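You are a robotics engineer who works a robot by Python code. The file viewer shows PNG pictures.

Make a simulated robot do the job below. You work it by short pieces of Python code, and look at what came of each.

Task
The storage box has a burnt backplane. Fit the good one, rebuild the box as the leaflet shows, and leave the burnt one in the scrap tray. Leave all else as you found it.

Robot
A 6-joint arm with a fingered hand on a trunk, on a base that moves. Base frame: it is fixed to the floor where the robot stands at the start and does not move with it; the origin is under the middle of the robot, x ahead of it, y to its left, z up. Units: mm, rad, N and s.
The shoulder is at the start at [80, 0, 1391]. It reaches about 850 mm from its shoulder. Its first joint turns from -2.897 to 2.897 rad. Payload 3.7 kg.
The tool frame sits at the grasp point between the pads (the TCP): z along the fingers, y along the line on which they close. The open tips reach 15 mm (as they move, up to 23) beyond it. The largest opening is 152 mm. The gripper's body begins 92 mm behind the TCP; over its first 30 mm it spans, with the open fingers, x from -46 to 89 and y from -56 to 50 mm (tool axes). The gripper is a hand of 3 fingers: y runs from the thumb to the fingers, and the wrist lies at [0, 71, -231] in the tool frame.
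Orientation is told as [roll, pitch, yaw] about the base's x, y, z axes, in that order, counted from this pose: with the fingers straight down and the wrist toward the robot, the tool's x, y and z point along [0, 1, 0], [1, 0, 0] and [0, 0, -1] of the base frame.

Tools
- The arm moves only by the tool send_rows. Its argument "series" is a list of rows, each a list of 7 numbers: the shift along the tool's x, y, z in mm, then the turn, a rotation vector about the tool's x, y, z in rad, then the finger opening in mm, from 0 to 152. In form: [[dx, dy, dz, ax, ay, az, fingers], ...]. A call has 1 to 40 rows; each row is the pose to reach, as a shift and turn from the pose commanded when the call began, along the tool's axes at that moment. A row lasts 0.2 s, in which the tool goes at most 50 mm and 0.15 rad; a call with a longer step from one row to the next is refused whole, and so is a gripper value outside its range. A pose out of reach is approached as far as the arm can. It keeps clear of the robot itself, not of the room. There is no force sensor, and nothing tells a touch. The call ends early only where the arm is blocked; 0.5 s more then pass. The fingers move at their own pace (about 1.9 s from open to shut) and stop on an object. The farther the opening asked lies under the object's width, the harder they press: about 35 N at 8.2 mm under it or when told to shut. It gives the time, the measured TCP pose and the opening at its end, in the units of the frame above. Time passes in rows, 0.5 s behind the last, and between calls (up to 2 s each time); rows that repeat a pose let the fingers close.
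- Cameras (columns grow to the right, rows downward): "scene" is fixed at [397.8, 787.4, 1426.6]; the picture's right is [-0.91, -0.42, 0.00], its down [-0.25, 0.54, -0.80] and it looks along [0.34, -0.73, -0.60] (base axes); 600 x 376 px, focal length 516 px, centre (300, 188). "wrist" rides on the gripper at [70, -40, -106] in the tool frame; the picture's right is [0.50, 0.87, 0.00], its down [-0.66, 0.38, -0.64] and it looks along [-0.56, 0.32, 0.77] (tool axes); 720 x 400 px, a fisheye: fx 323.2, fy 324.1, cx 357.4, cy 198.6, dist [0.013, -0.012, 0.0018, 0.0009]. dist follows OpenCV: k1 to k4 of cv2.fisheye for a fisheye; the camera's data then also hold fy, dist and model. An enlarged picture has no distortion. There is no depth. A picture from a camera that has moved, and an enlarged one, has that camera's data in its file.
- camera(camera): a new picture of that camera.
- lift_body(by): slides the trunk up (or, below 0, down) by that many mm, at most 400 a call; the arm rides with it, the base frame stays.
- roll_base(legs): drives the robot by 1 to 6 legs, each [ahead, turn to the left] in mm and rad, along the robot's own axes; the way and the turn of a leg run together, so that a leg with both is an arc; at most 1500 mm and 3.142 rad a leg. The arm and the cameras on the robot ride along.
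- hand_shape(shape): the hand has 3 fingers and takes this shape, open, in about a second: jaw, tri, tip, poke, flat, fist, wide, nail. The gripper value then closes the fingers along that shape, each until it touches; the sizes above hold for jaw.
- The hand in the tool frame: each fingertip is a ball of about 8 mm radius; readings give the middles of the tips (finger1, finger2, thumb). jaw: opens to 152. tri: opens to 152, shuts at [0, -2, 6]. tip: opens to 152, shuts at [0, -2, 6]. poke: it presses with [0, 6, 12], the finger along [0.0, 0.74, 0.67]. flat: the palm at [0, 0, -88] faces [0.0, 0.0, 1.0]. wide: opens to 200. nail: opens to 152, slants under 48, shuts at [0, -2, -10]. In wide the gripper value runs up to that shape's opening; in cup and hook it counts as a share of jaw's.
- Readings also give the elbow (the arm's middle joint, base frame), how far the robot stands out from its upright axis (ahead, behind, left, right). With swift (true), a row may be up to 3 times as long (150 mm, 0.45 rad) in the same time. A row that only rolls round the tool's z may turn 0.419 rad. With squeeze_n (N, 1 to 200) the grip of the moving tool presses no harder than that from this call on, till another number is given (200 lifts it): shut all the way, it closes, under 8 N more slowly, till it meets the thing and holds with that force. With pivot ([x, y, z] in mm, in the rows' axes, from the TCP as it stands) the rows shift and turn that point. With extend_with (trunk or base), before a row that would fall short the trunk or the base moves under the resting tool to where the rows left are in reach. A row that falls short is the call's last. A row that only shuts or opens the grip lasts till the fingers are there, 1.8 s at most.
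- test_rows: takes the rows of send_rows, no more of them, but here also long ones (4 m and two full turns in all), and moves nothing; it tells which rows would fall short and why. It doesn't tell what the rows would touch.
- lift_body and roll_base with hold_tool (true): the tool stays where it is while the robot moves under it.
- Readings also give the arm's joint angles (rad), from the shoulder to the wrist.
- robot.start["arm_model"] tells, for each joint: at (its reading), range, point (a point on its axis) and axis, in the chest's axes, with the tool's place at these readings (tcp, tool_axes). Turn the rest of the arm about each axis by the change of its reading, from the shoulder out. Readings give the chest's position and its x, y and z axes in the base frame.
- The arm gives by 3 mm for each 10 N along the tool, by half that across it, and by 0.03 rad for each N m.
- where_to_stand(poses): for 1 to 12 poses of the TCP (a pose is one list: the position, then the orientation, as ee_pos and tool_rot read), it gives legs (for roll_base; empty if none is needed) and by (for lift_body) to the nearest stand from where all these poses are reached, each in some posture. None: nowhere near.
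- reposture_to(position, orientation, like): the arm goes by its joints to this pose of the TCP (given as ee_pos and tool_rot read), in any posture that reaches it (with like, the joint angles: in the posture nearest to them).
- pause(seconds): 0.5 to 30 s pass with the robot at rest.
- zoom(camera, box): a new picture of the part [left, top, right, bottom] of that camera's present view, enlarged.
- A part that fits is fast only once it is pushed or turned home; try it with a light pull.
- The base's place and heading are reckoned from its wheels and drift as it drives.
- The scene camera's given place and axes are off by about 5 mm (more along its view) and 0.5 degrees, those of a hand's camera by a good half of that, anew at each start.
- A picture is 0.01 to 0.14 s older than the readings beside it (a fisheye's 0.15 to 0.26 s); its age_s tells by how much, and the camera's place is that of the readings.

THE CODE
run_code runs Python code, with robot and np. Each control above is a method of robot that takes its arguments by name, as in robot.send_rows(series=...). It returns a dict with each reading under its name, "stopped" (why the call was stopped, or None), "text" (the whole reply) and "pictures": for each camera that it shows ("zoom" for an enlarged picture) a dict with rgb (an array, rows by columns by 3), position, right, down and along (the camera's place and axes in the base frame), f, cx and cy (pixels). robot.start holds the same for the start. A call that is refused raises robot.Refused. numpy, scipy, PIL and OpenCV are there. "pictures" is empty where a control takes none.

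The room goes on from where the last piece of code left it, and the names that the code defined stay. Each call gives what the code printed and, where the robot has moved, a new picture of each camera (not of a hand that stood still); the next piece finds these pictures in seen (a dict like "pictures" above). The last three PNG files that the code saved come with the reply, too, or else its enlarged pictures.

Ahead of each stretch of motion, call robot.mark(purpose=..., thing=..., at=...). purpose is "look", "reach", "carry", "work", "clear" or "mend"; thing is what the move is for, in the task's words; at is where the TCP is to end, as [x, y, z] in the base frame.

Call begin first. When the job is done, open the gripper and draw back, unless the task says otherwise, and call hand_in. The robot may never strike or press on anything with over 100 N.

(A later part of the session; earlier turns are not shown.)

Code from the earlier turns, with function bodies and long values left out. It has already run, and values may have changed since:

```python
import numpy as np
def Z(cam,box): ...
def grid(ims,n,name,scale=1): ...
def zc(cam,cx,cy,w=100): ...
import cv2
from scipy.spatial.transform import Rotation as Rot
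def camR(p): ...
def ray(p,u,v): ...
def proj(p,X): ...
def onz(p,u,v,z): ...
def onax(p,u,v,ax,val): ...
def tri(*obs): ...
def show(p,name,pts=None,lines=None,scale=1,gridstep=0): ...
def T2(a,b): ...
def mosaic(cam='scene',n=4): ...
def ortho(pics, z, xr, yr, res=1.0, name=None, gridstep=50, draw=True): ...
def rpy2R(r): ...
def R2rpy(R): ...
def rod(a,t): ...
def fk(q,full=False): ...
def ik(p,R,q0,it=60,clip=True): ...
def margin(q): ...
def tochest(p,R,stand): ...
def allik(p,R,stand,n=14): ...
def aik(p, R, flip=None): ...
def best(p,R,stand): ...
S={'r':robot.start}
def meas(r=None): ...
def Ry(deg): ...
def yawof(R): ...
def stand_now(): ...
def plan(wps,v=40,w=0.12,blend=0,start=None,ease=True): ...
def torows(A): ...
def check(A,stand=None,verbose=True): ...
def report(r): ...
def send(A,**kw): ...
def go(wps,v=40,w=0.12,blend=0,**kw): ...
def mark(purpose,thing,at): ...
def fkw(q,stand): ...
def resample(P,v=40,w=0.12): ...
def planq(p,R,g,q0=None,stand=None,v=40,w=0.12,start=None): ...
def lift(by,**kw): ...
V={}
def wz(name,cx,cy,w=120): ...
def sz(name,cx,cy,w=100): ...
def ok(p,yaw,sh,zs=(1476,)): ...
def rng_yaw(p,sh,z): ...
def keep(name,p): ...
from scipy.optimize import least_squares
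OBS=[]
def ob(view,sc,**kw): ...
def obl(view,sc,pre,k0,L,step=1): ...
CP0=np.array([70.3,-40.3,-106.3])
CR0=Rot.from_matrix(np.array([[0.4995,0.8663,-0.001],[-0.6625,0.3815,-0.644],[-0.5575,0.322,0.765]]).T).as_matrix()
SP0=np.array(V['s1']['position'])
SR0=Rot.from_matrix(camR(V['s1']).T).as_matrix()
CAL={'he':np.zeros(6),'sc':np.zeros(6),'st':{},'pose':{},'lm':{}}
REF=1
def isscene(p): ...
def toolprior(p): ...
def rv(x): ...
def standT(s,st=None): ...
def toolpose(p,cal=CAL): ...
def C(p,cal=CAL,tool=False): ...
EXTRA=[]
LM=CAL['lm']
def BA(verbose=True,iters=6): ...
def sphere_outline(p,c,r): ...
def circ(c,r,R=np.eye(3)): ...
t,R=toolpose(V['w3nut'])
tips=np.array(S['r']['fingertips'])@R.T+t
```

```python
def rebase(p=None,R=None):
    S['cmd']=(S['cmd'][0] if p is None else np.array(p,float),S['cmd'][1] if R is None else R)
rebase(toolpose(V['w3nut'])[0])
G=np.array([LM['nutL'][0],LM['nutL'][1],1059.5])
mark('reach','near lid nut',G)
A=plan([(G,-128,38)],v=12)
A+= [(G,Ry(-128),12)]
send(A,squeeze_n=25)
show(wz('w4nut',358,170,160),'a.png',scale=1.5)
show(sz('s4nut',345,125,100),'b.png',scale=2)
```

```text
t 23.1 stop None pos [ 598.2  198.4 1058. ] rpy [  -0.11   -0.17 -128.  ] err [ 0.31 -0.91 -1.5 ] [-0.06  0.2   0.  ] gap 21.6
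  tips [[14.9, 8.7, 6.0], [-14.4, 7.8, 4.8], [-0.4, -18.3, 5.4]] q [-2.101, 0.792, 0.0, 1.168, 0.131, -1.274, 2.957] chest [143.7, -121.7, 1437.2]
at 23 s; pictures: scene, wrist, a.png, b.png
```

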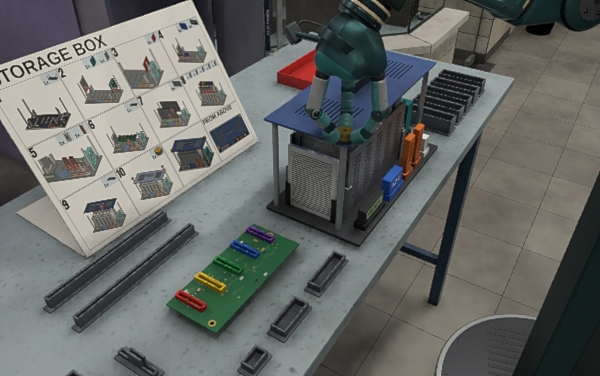

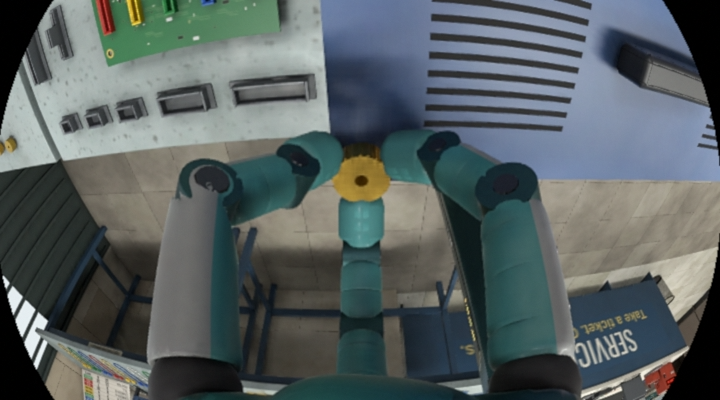

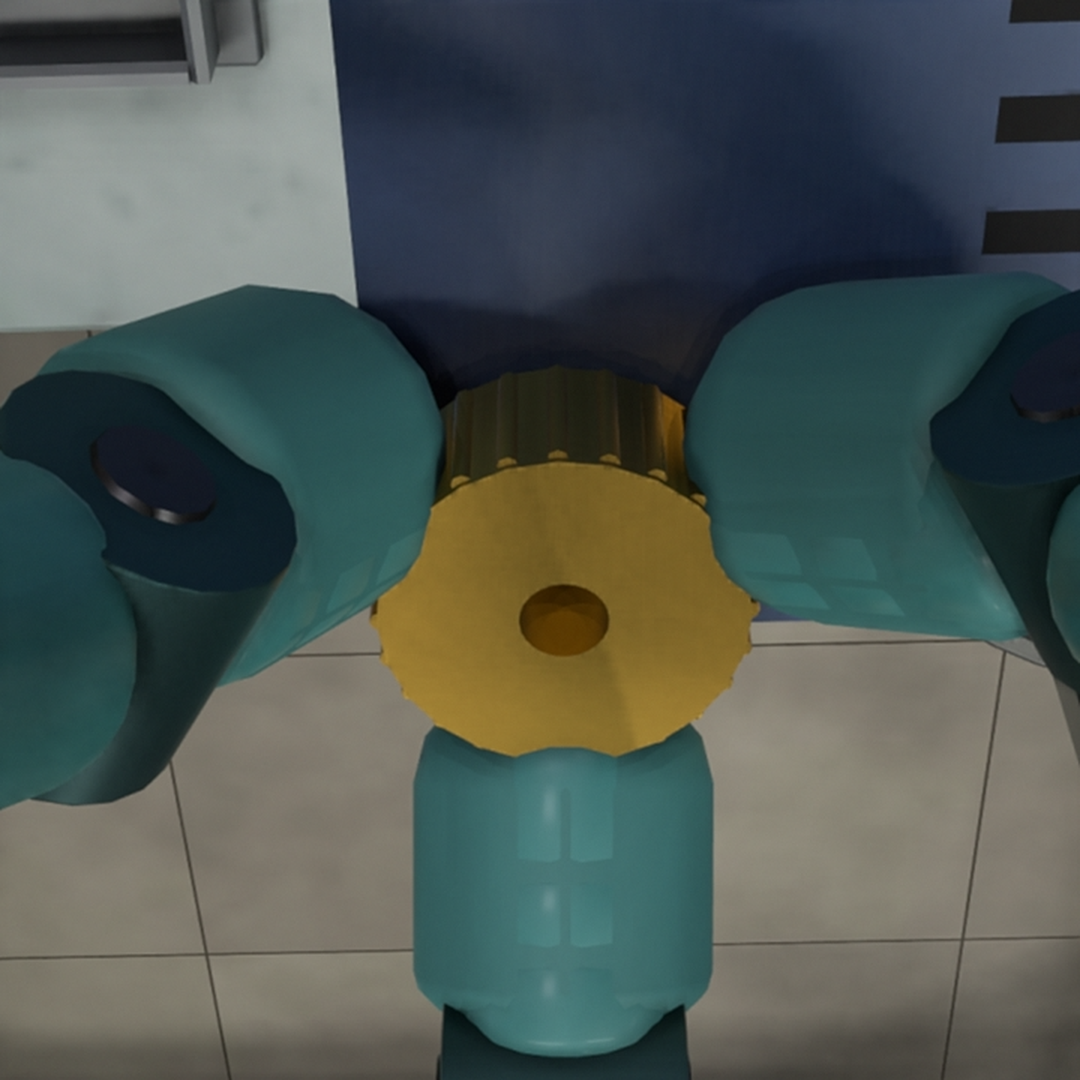

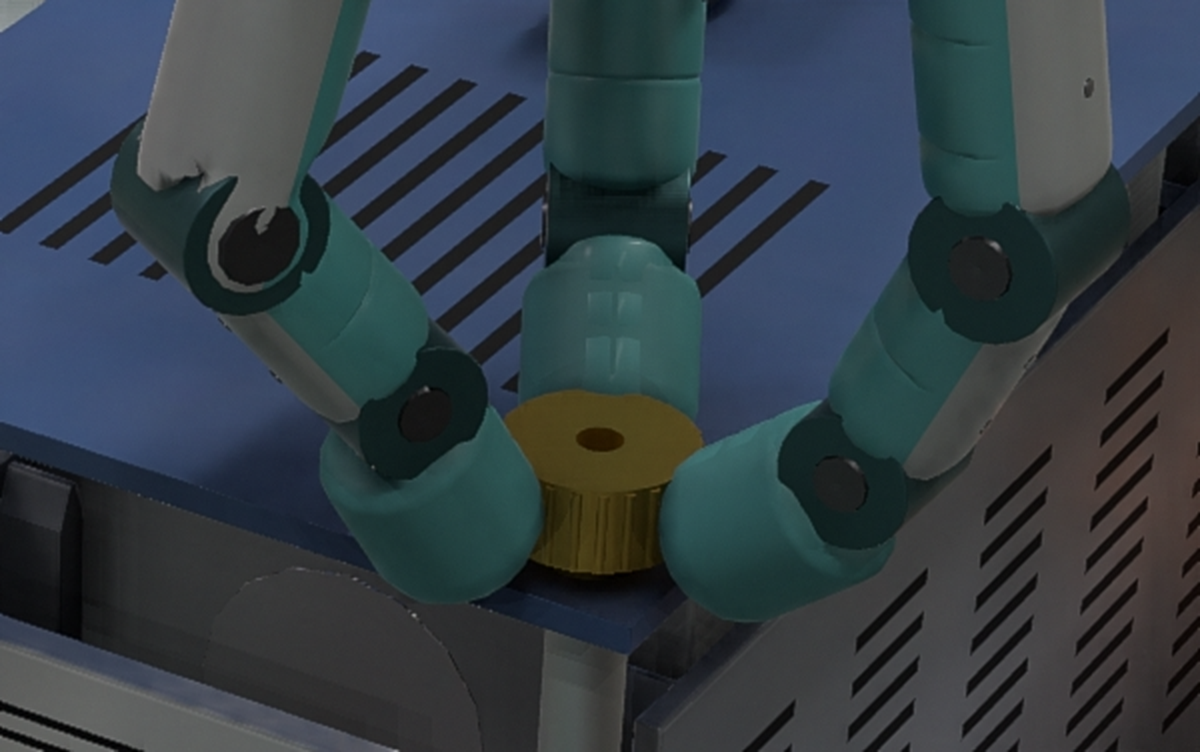

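```python
mark('work','near lid nut',G)
A=plan([(G+[0,0,0.3],-58,12)],w=0.2)
check(A)
send(A)
show(wz('w5nut',358,170,160),'a.png',scale=1.5)
show(sz('s5nut',345,125,100),'b.png',scale=2)
```

```text
rows 9 margins [0.13 0.28 0.46 0.63 0.58 0.52 0.48 0.46 0.41]
t 25.4 stop None pos [ 599.   197.9 1058.6] rpy [ -0.11  -0.17 -58.04] err [ 1.11 -1.41 -1.2 ] [-0.21  0.01 -0.04] gap 21.4
  tips [[14.9, 8.7, 6.0], [-13.6, 7.4, 5.5], [-0.4, -18.3, 5.4]] q [-2.005, 1.121, 0.0, 0.469, 0.695, -1.546, 1.632] chest [144.0, -122.0, 1437.2]
at 25 s; pictures: scene, wrist, a.png, b.png
```

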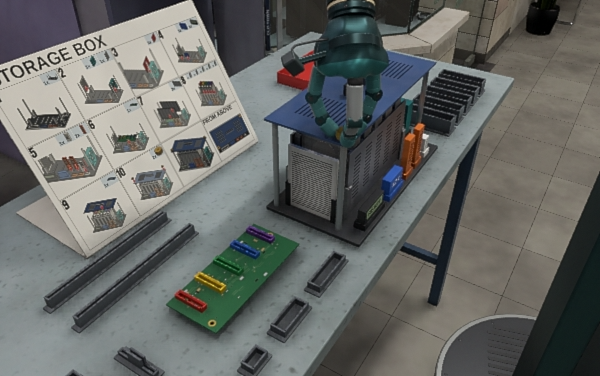

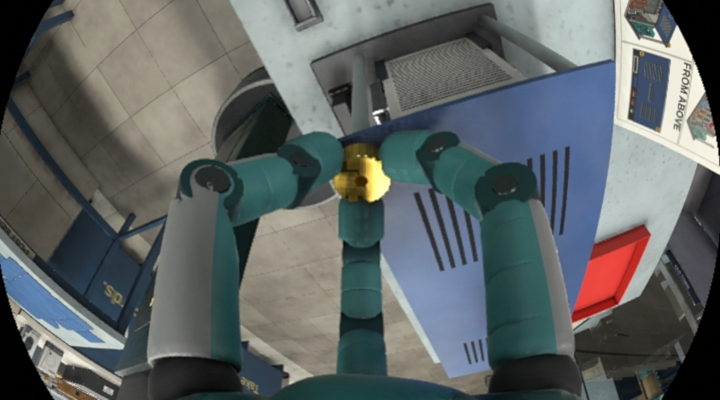

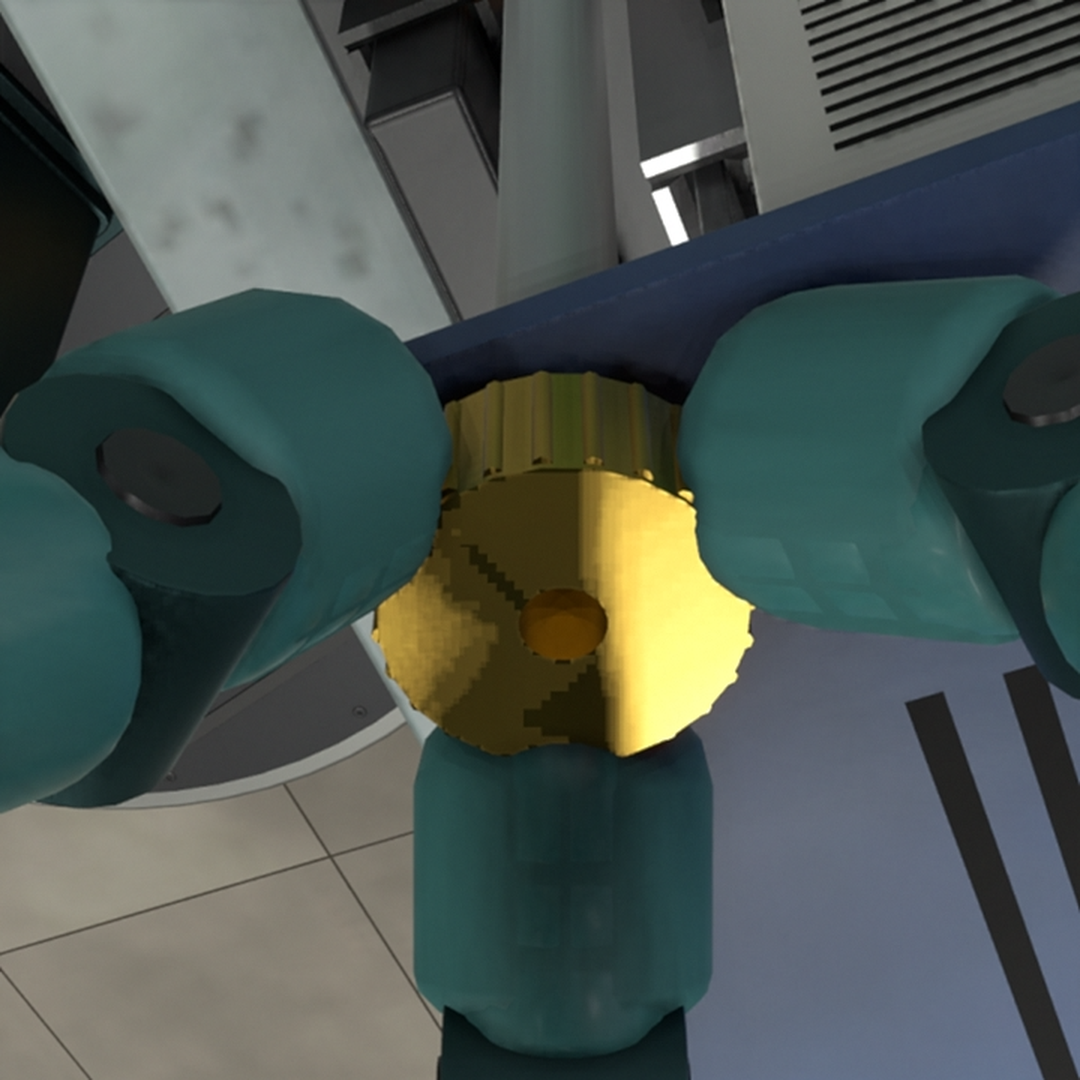

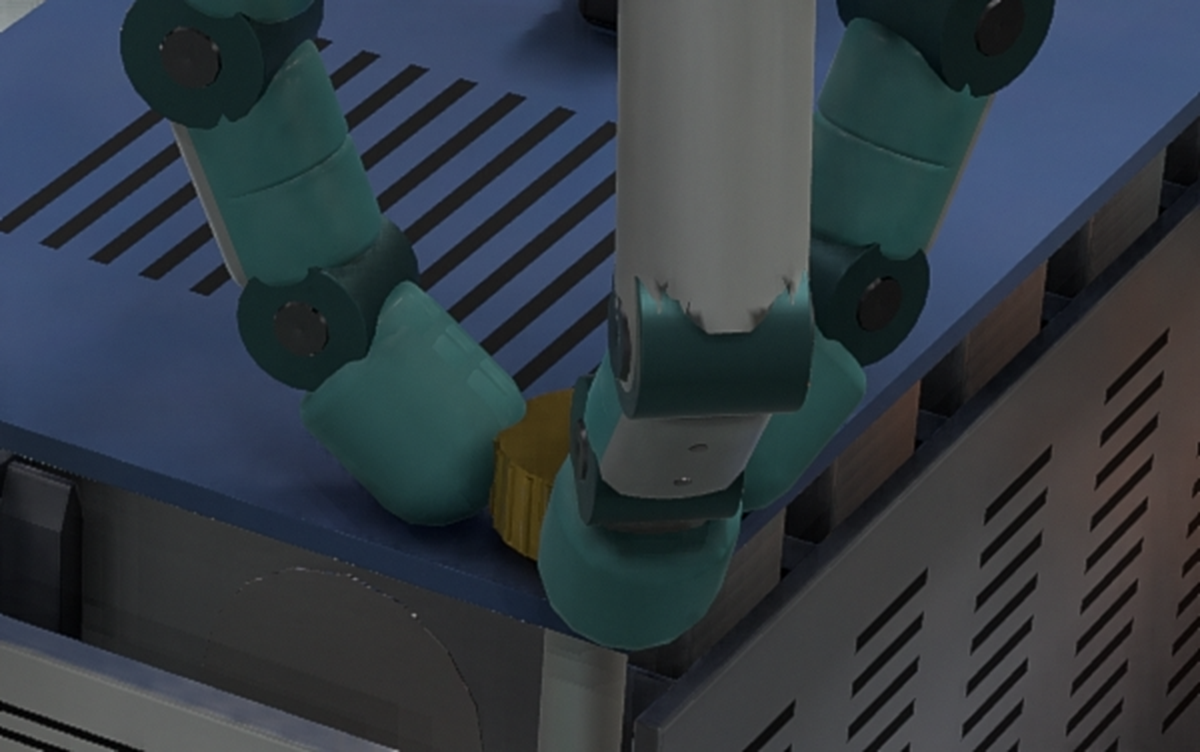

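```python
def crop(p,X,half,scale):
    if isinstance(p,str): p=C(p)
    u,v=proj(p,X);M=np.array([[scale,0,-(u-0.5-half)*scale],[0,scale,-(v-0.5-half)*scale]])
    return cv2.warpAffine(p['rgb'],M,(int(2*half*scale),)*2,flags=cv2.INTER_CUBIC)
ims=[np.clip(crop(k,LM['nutL']+[0,0,-5],62,4)*2.2,0,255).astype(np.uint8) for k in ('s3nut','s4nut','s5nut')]
grid(ims,3,'a.png')
def topview(name,c,z,half=16,res=0.06):
    return np.array(ortho([C(name)],z,(c[0]-half,c[0]+half),(c[1]-half,c[1]+half),res,None,0))[:530,:530]
grid([topview(k,LM['nutL'],LM['nutL'][2]) for k in ('w3nut','w4nut','w5nut')],3,'b.png')
```

```text
at 25 s; pictures: a.png, b.png
```

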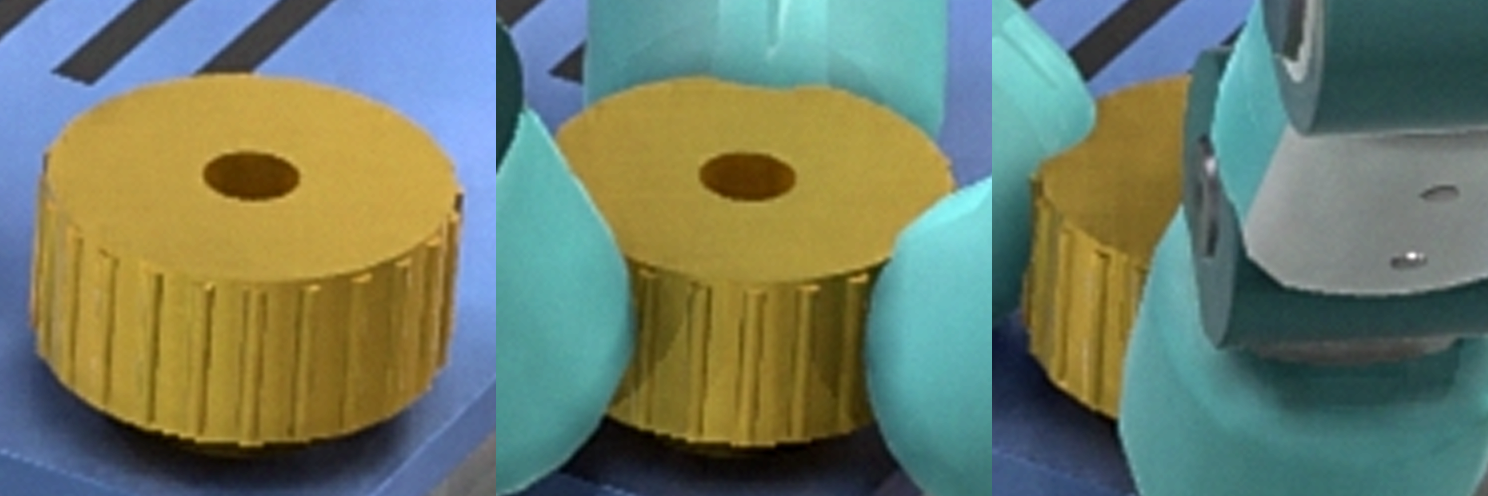

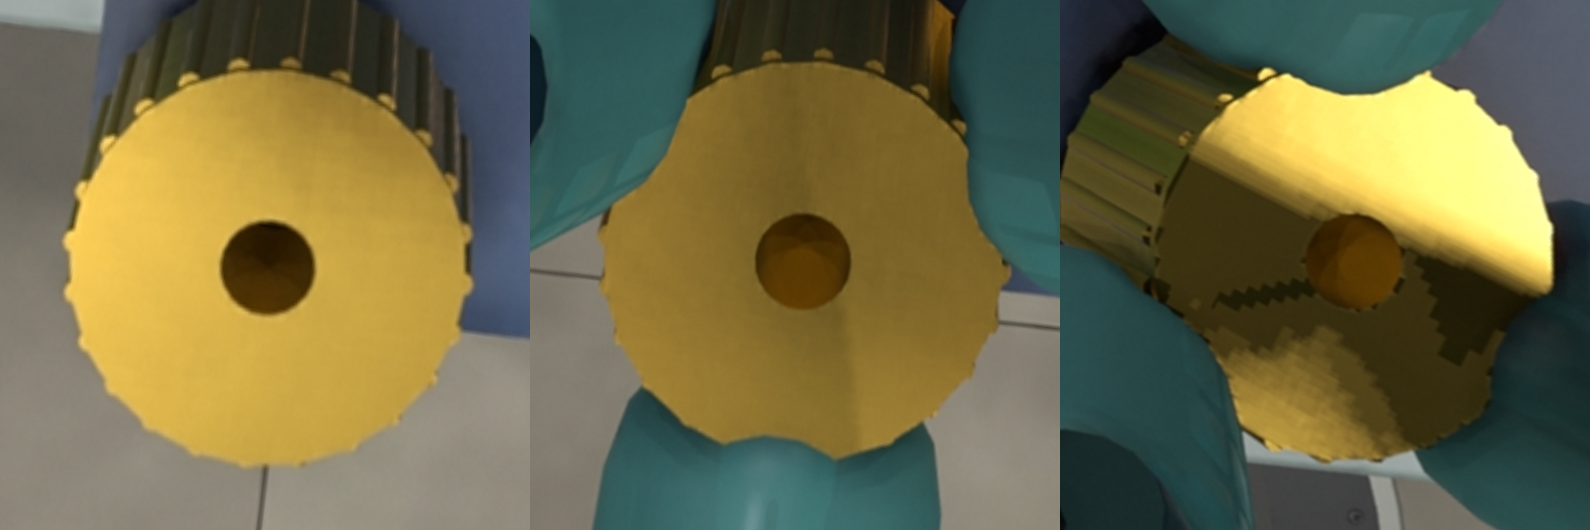

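```python
mark('work','near lid nut',G+[0,0,5])
send(plan([(G+[0,0,5],-58,12)],v=2.5))
show(wz('w6nut',358,170,160),'a.png',scale=1.5)
show(sz('s6nut',345,125,100),'b.png',scale=2)
```

```text
t 26.5 stop None pos [ 599.4  198.2 1059.6] rpy [ -0.34  -0.23 -58.21] err [ 1.51 -1.11 -4.9 ] [-0.38  0.17 -0.21] gap 20.7
  tips [[14.9, 8.7, 6.0], [-14.8, 7.6, 6.3], [-0.4, -18.3, 5.4]] q [-2.005, 1.114, 0.0, 0.492, 0.693, -1.559, 1.644] chest [146.3, -120.0, 1436.7]
at 26 s; pictures: scene, wrist, a.png, b.png
```

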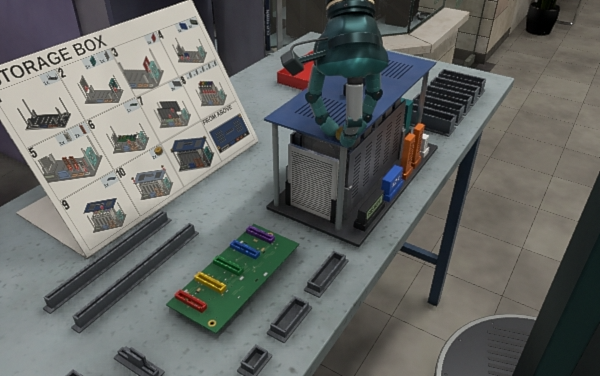

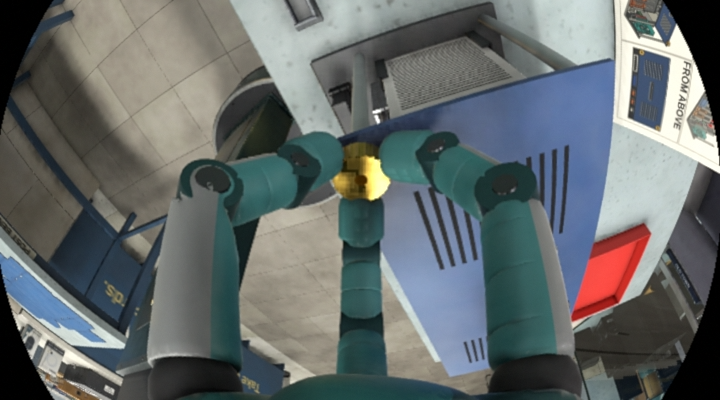

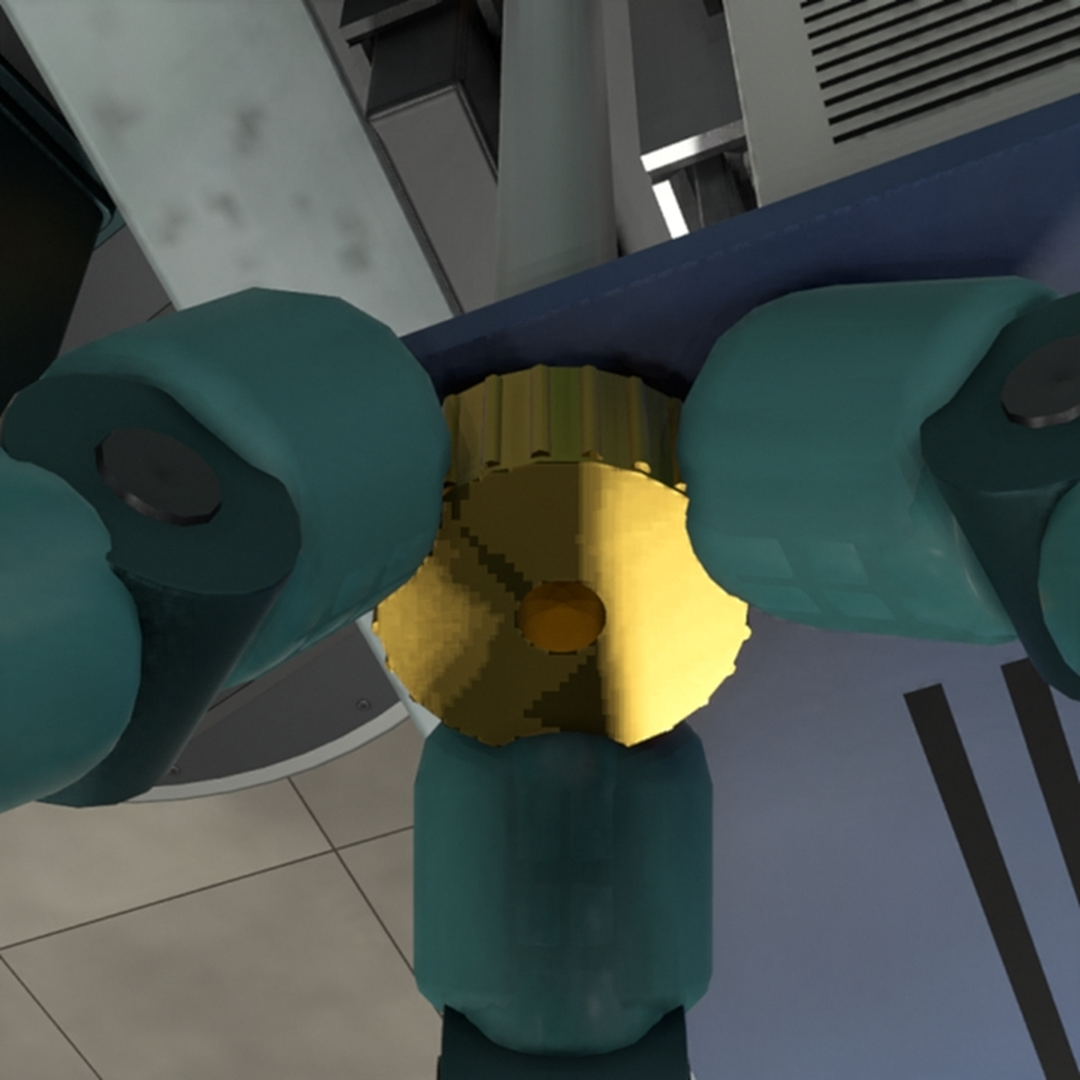

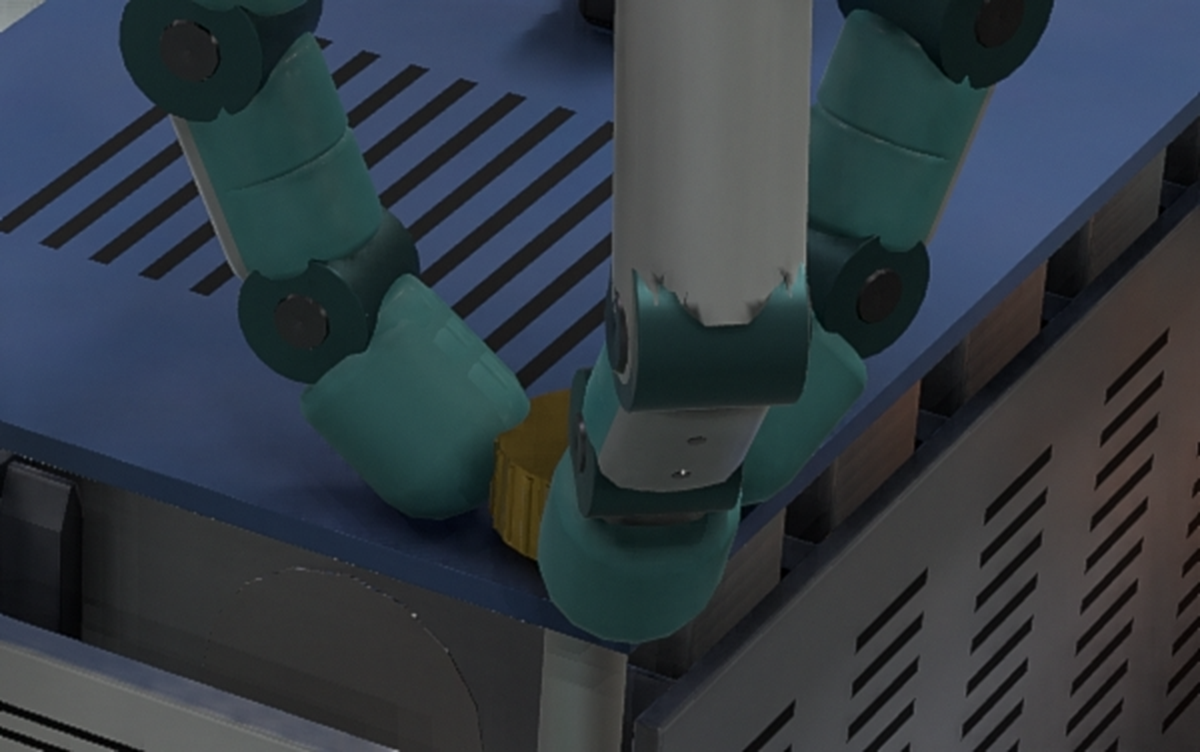

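```python
wz('w6z',361,180,66)
def enh(a,s=12,k=14):
    g=a.astype(np.float32).mean(2);b=cv2.GaussianBlur(g,(0,0),s);h=(cv2.GaussianBlur(g,(0,0),1.2)-b)/(b+10)*128*k+128
    return np.repeat(np.clip(h,0,255).astype(np.uint8)[...,None],3,2)
ims=[topview(k,LM['nutL'],LM['nutL'][2]) for k in ('w2nut','w3nut','w4nut','w5nut','w6nut','w6z')]
grid([enh(i) for i in ims],3,'a.png')
show(V['w6z'],'b.png',scale=1.4)
```

```text
at 26 s; pictures: a.png, b.png
```

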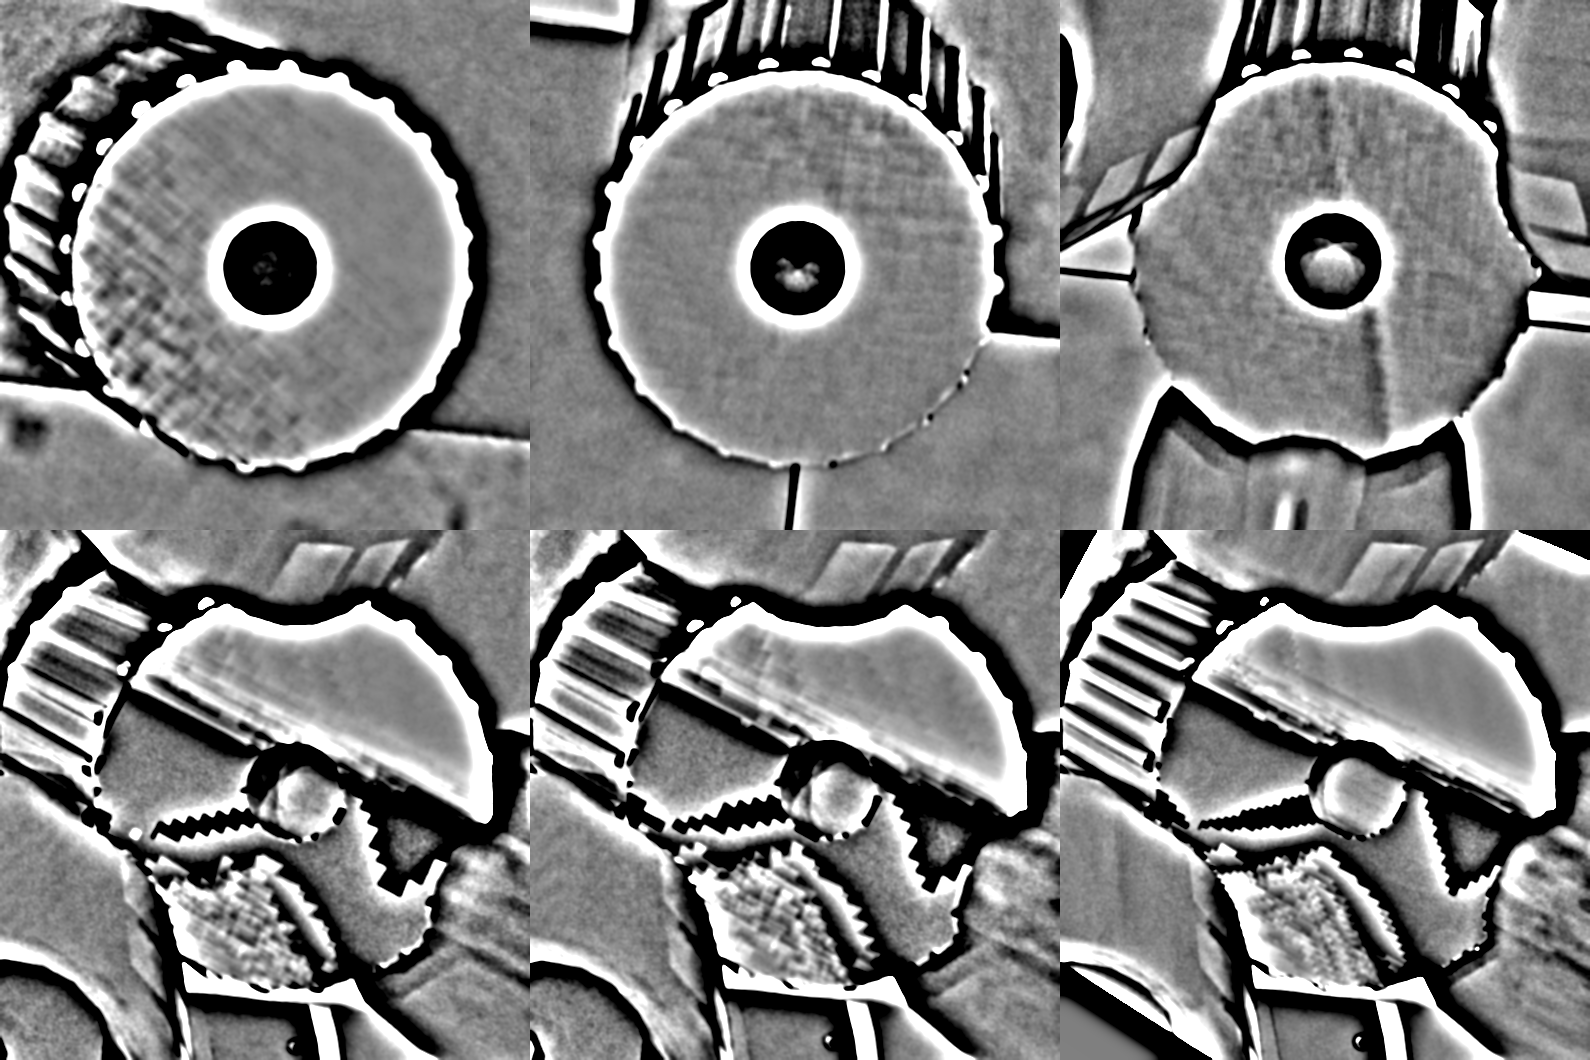

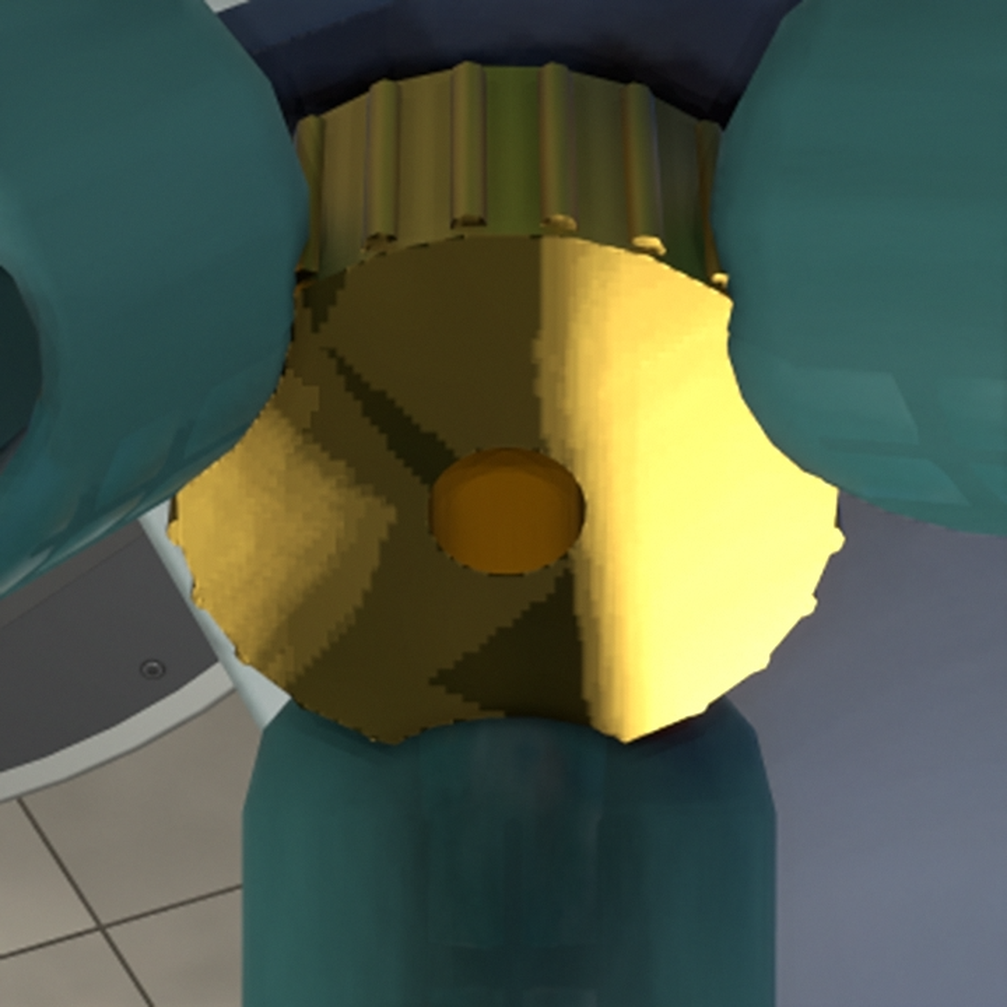

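```python
mark('work','near lid nut',G)
G=np.array([597.6,199.8,1060.0])
A=[(G,Ry(-58),12),(G,Ry(-58),34)]
S0=S['g'];S['g']=34
A+=plan([(G,-128,34)],w=0.3,start=(G,Ry(-58)));S['g']=S0
send(A)
wz('w7nut',358,170,160);sz('s7nut',345,125,100)
ims=[np.clip(crop(k,LM['nutL']+[0,0,-5],62,4)*2.2,0,255).astype(np.uint8) for k in ('s3nut','s4nut','s7nut')]
grid(ims,3,'a.png')
grid([V['w4nut'],V['w7nut']],2,'b.png')
```

```text
t 29.6 stop None pos [ 598.2  198.9 1061.8] rpy [   0.11    0.   -127.94] err [ 0.6 -0.9  1.8] [-0.07 -0.09  0.06] gap 33.7
  tips [[22.5, 12.6, 6.4], [-21.8, 13.0, 5.7], [0.2, -25.1, 5.9]] q [-2.101, 0.799, 0.0, 1.166, 0.127, -1.278, 2.955] chest [145.0, -122.0, 1436.1]
at 30 s; pictures: scene, wrist, a.png, b.png
```

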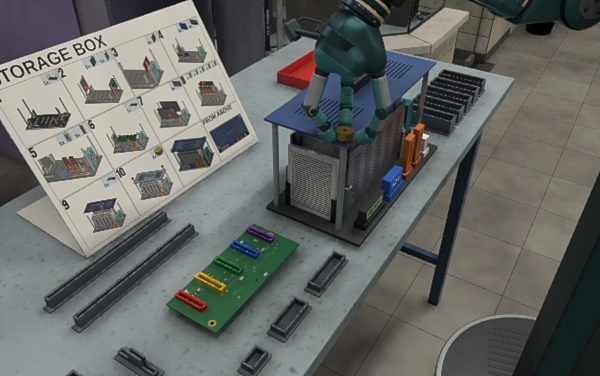

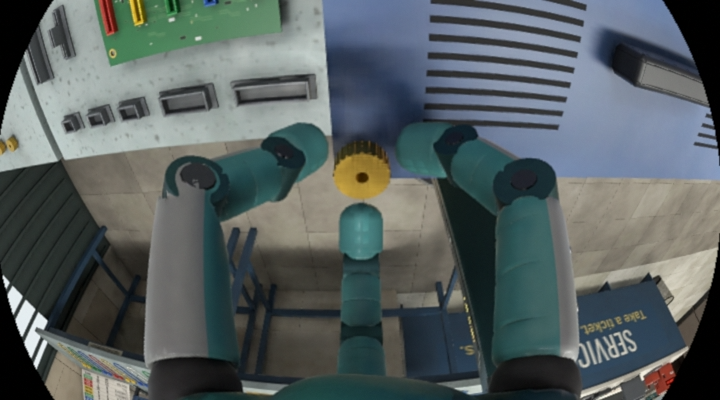

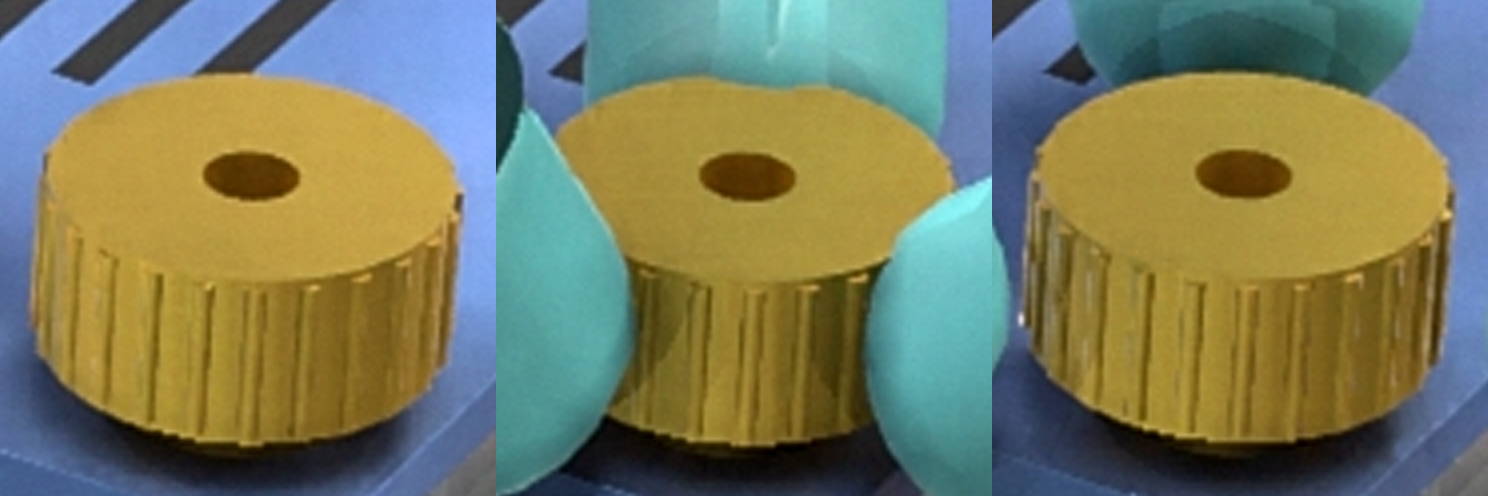

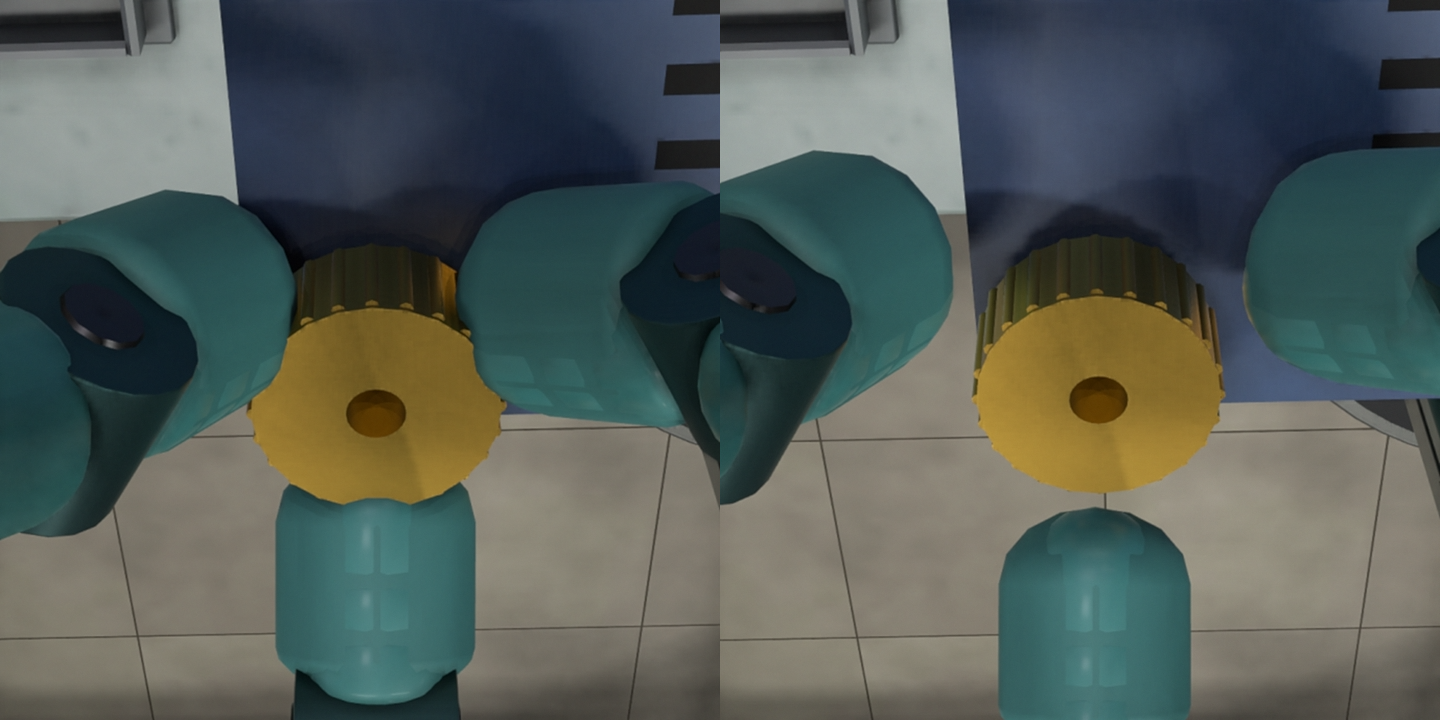

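```python
def holecen(name,X,rad=22):
    p=C(name);u,v=proj(p,X);g=p['rgb'][...,1].astype(float)
    y,x=np.mgrid[0:g.shape[0],0:g.shape[1]]+0.5
    m=((x-u)/rad)**2+((y-v)/(rad*0.55))**2<1
    hi=np.percentile(g[m],75);lo=np.percentile(g[m],12)
    w=np.clip((hi-g)/(hi-lo)*1.6-0.3,0,1)*m
    c=np.array([(w*x).sum(),(w*y).sum()])/w.sum()
    return c-[u,v],w.sum()
for k in ('s2','s3nut','s4nut','s7nut'): print(k,holecen(k,LM['nutL'],22 if k!='s2' else 17))
for i in range(2): sz('tmp',345,125,100);print(holecen('tmp',LM['nutL']))
print(proj(C('s7nut'),LM['nutL']+[0,0,1])-proj(C('s7nut'),LM['nutL']))
```

```text
s2 (array([-0.34,  0.39]), np.float64(133.86491228070176))
s3nut (array([-0.57,  0.54]), np.float64(228.1795918367347))
s4nut (array([-0.55,  0.71]), np.float64(228.42790697674423))
s7nut (array([-0.55,  0.07]), np.float64(228.90465116279069))
(array([-0.54,  0.07]), np.float64(229.56744186046515))
(array([-0.53,  0.07]), np.float64(229.453488372093))
[ 0.26 -3.73]
at 30 s; pictures: 108_zoom.png, 109_zoom.png
```

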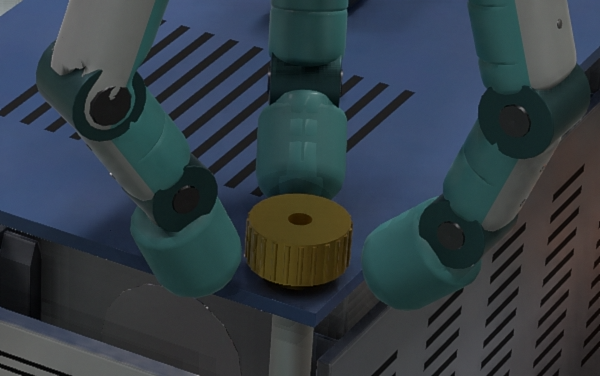

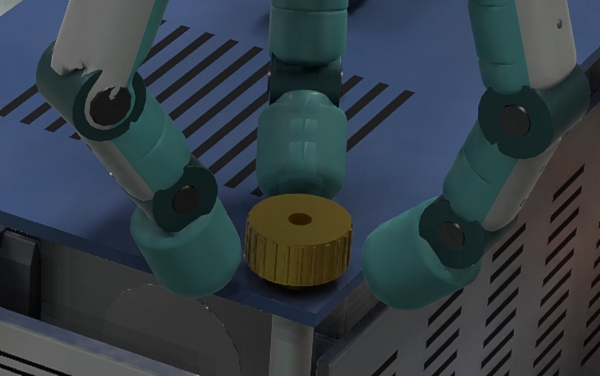

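```python
def yawrange(p,z,lo=-140,hi=-20,mm=0.03):
    st=stand_now()[:3]+(z,);f=[]
    for y in range(lo,hi):
        q,m=best(p,Ry(y),st)
        if m>mm and q[3]>0.45: f.append(y)
    runs=np.split(f,np.where(np.diff(f)>1)[0]+1)
    return [(int(r[0]),int(r[-1])) for r in runs if len(r)]
for z in (1437,1400,1375,1350,1325,1300): print(z,yawrange(G,z,-270,-20),yawrange([682,-130,1060],z,-270,-20))
print(yawrange([682,-130,1060],1477,-270,-20))
print(onz(C('s_lid'),601/2,111/2,1057.6))
```

```text
1437 [(-217, -147), (-128, -58)] [(-269, -183), (-162, -76)]
1400 [(-224, -148), (-128, -51)] [(-258, -184), (-161, -86)]
1375 [(-227, -148), (-127, -48)] [(-252, -184), (-160, -93)]
1350 [(-230, -149), (-127, -46)] [(-246, -185), (-159, -99)]
1325 [(-231, -149), (-126, -44)] [(-239, -186), (-159, -106)]
1300 [(-232, -150), (-126, -43)] [(-232, -187), (-158, -113)]
[(-270, -182), (-163, -57)]
[ 682.84 -139.45 1057.6 ]
at 30 s; pictures: none, as the robot has not moved
```

```python
def seq(*parts):
    """parts: ('g',gap) or ('m',wps,kwargs); builds one row list"""
    c0,g0=S['cmd'],S['g'];A=[]
    for q in parts:
        if q[0]=='g': A.append((S['cmd'][0],S['cmd'][1],q[1]))
        elif q[0]=='rows': A+=q[1]
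        elif q[0]=='q': A+=planq(*q[1],**(q[2] if len(q)>2 else {}))
        else: A+=plan(q[1],**(q[2] if len(q)>2 else {}))
        S['cmd']=A[-1][:2];S['g']=A[-1][2]
    S['cmd'],S['g']=c0,g0
    return A
def relz(nutX,name='tmp'):
    pass
G=np.array([597.4,199.9,1059.5])
mark('work','near lid nut',G)
send(seq(('m',[(G,-128.5,34)]),('g',10),('m',[(G+[0,0,1.5],-57,10)],dict(w=0.25))),squeeze_n=32)
wz('w8nut',358,170,160);sz('s8nut',345,125,100)
grid([V['w5nut'],V['w8nut']],2,'b.png')
ims=[np.clip(crop(k,LM['nutL']+[0,0,-5],62,4)*2.2,0,255).astype(np.uint8) for k in ('s5nut','s8nut')]
grid(ims,3,'a.png')
```

```text
t 32.6 stop None pos [ 599.3  198.8 1059.9] rpy [  0.11  -0.11 -56.78] err [ 1.9 -1.1 -1.1] [-0.03 -0.16  0.22] gap 19.2
  tips [[15.7, 9.2, 5.1], [-14.1, 8.5, 5.0], [-0.2, -16.3, 6.1]] q [-2.007, 1.115, 0.0, 0.489, 0.695, -1.566, 1.623] chest [146.2, -121.2, 1437.4]
at 33 s; pictures: scene, wrist, b.png, a.png
```

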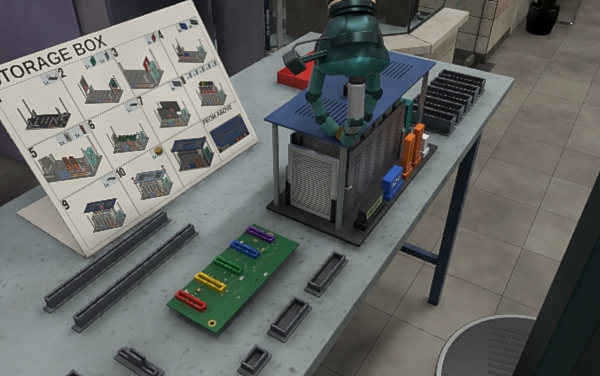

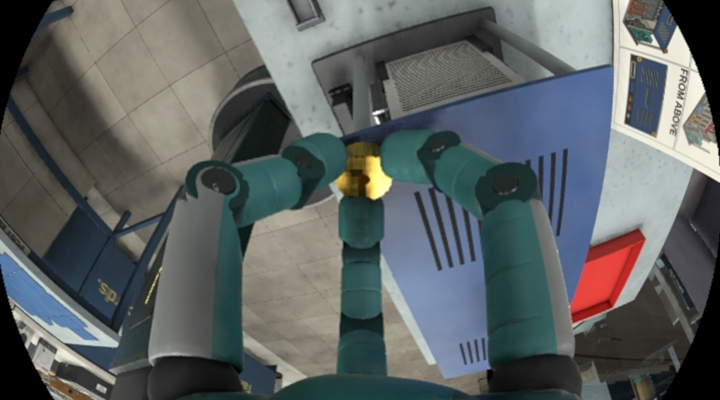

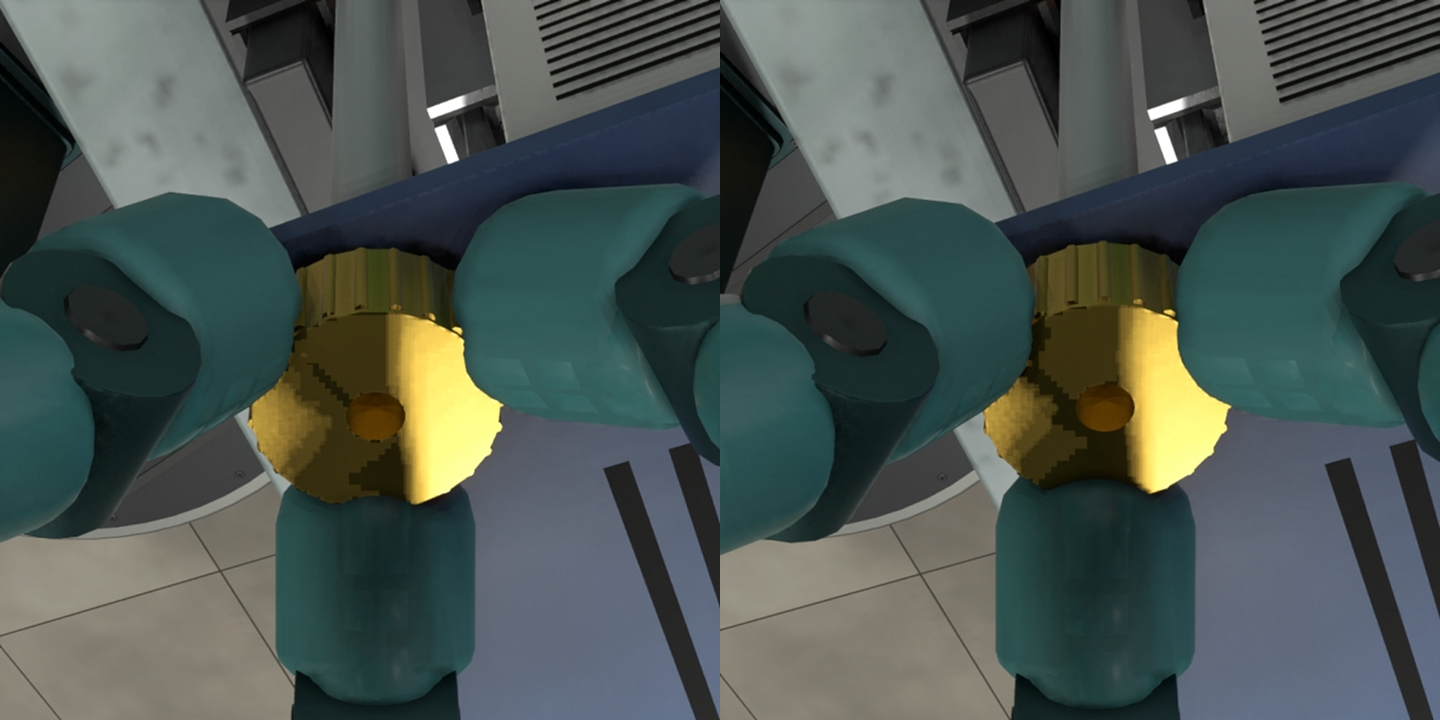

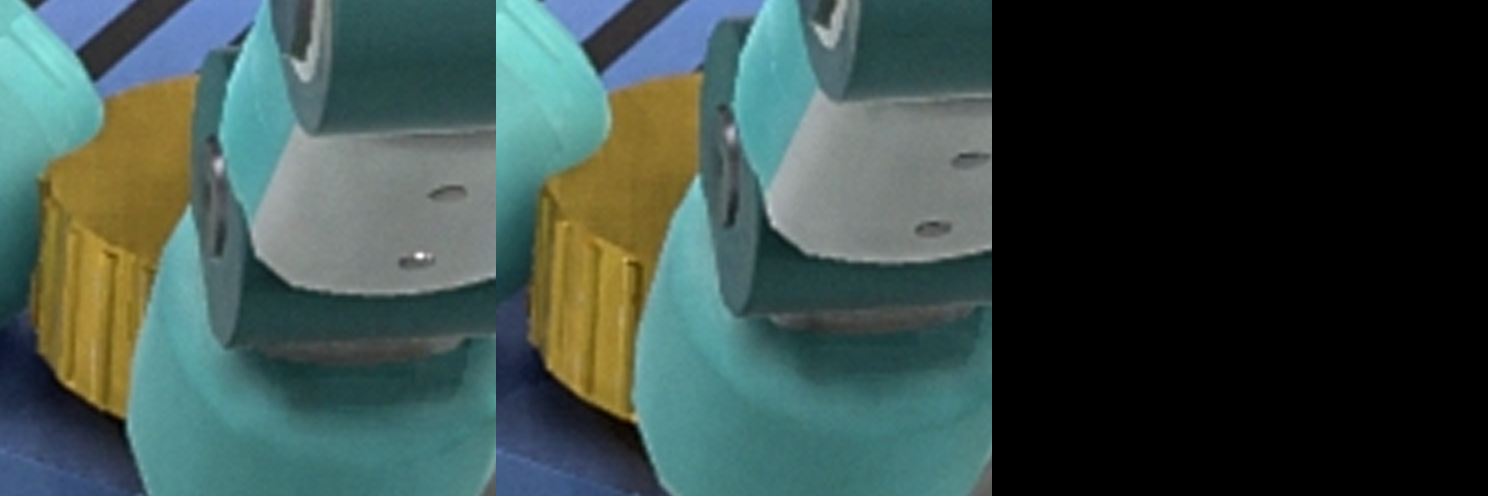

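```python
def edgeh(name,X,cols=(120,170),rows=(20,130)):
    c=crop(name,X,62,4).astype(float);d=(c[...,0]-c[...,2])[rows[0]:rows[1],cols[0]:cols[1]]
    return -(d>12).sum(0).mean()
e0=edgeh('s5nut',LM['nutL']+[0,0,-5])
print((e0-edgeh('s8nut',LM['nutL']+[0,0,-5]))/14.9)
NT={'L':131}
def unstroke(G,y0,y1,key):
    send(seq(('g',34),('m',[(G,y0,34)],dict(w=0.35)),('g',10),('m',[(G+[0,0,2.0],y1,10)],dict(w=0.3))),squeeze_n=28)
    NT[key]+=y1-y0
prev=0.2
for i in range(5):
    G[2]+=0.15
    unstroke(G,-128.5,-57,'L')
    sz('tmp',345,125,100);h=(e0-edgeh('tmp',LM['nutL']+[0,0,-5]))/14.9
    print('turned',NT['L'],'rise',round(h,2))
    if h-prev>0.55 or h-prev<0.08: break
    prev=h
wz('w9nut',358,170,160)
grid([V['w8nut'],V['w9nut']],2,'b.png');show(V['tmp'],'a.png',scale=1.5)
```

```text
0.1342281879194631
t 37.5 stop None pos [ 599.8  198.5 1060.3] rpy [  0.23  -0.06 -56.78] err [ 2.4  -1.4  -1.35] [ 0.08 -0.22  0.22] gap 24.6
  tips [[15.7, 9.2, 5.1], [-15.1, 9.0, 4.3], [0.0, -16.4, 4.5]] q [-2.005, 1.115, 0.0, 0.49, 0.696, -1.566, 1.621] chest [145.3, -122.4, 1437.0]
turned 202.5 rise 0.27
at 37 s; pictures: scene, wrist, b.png, a.png
```

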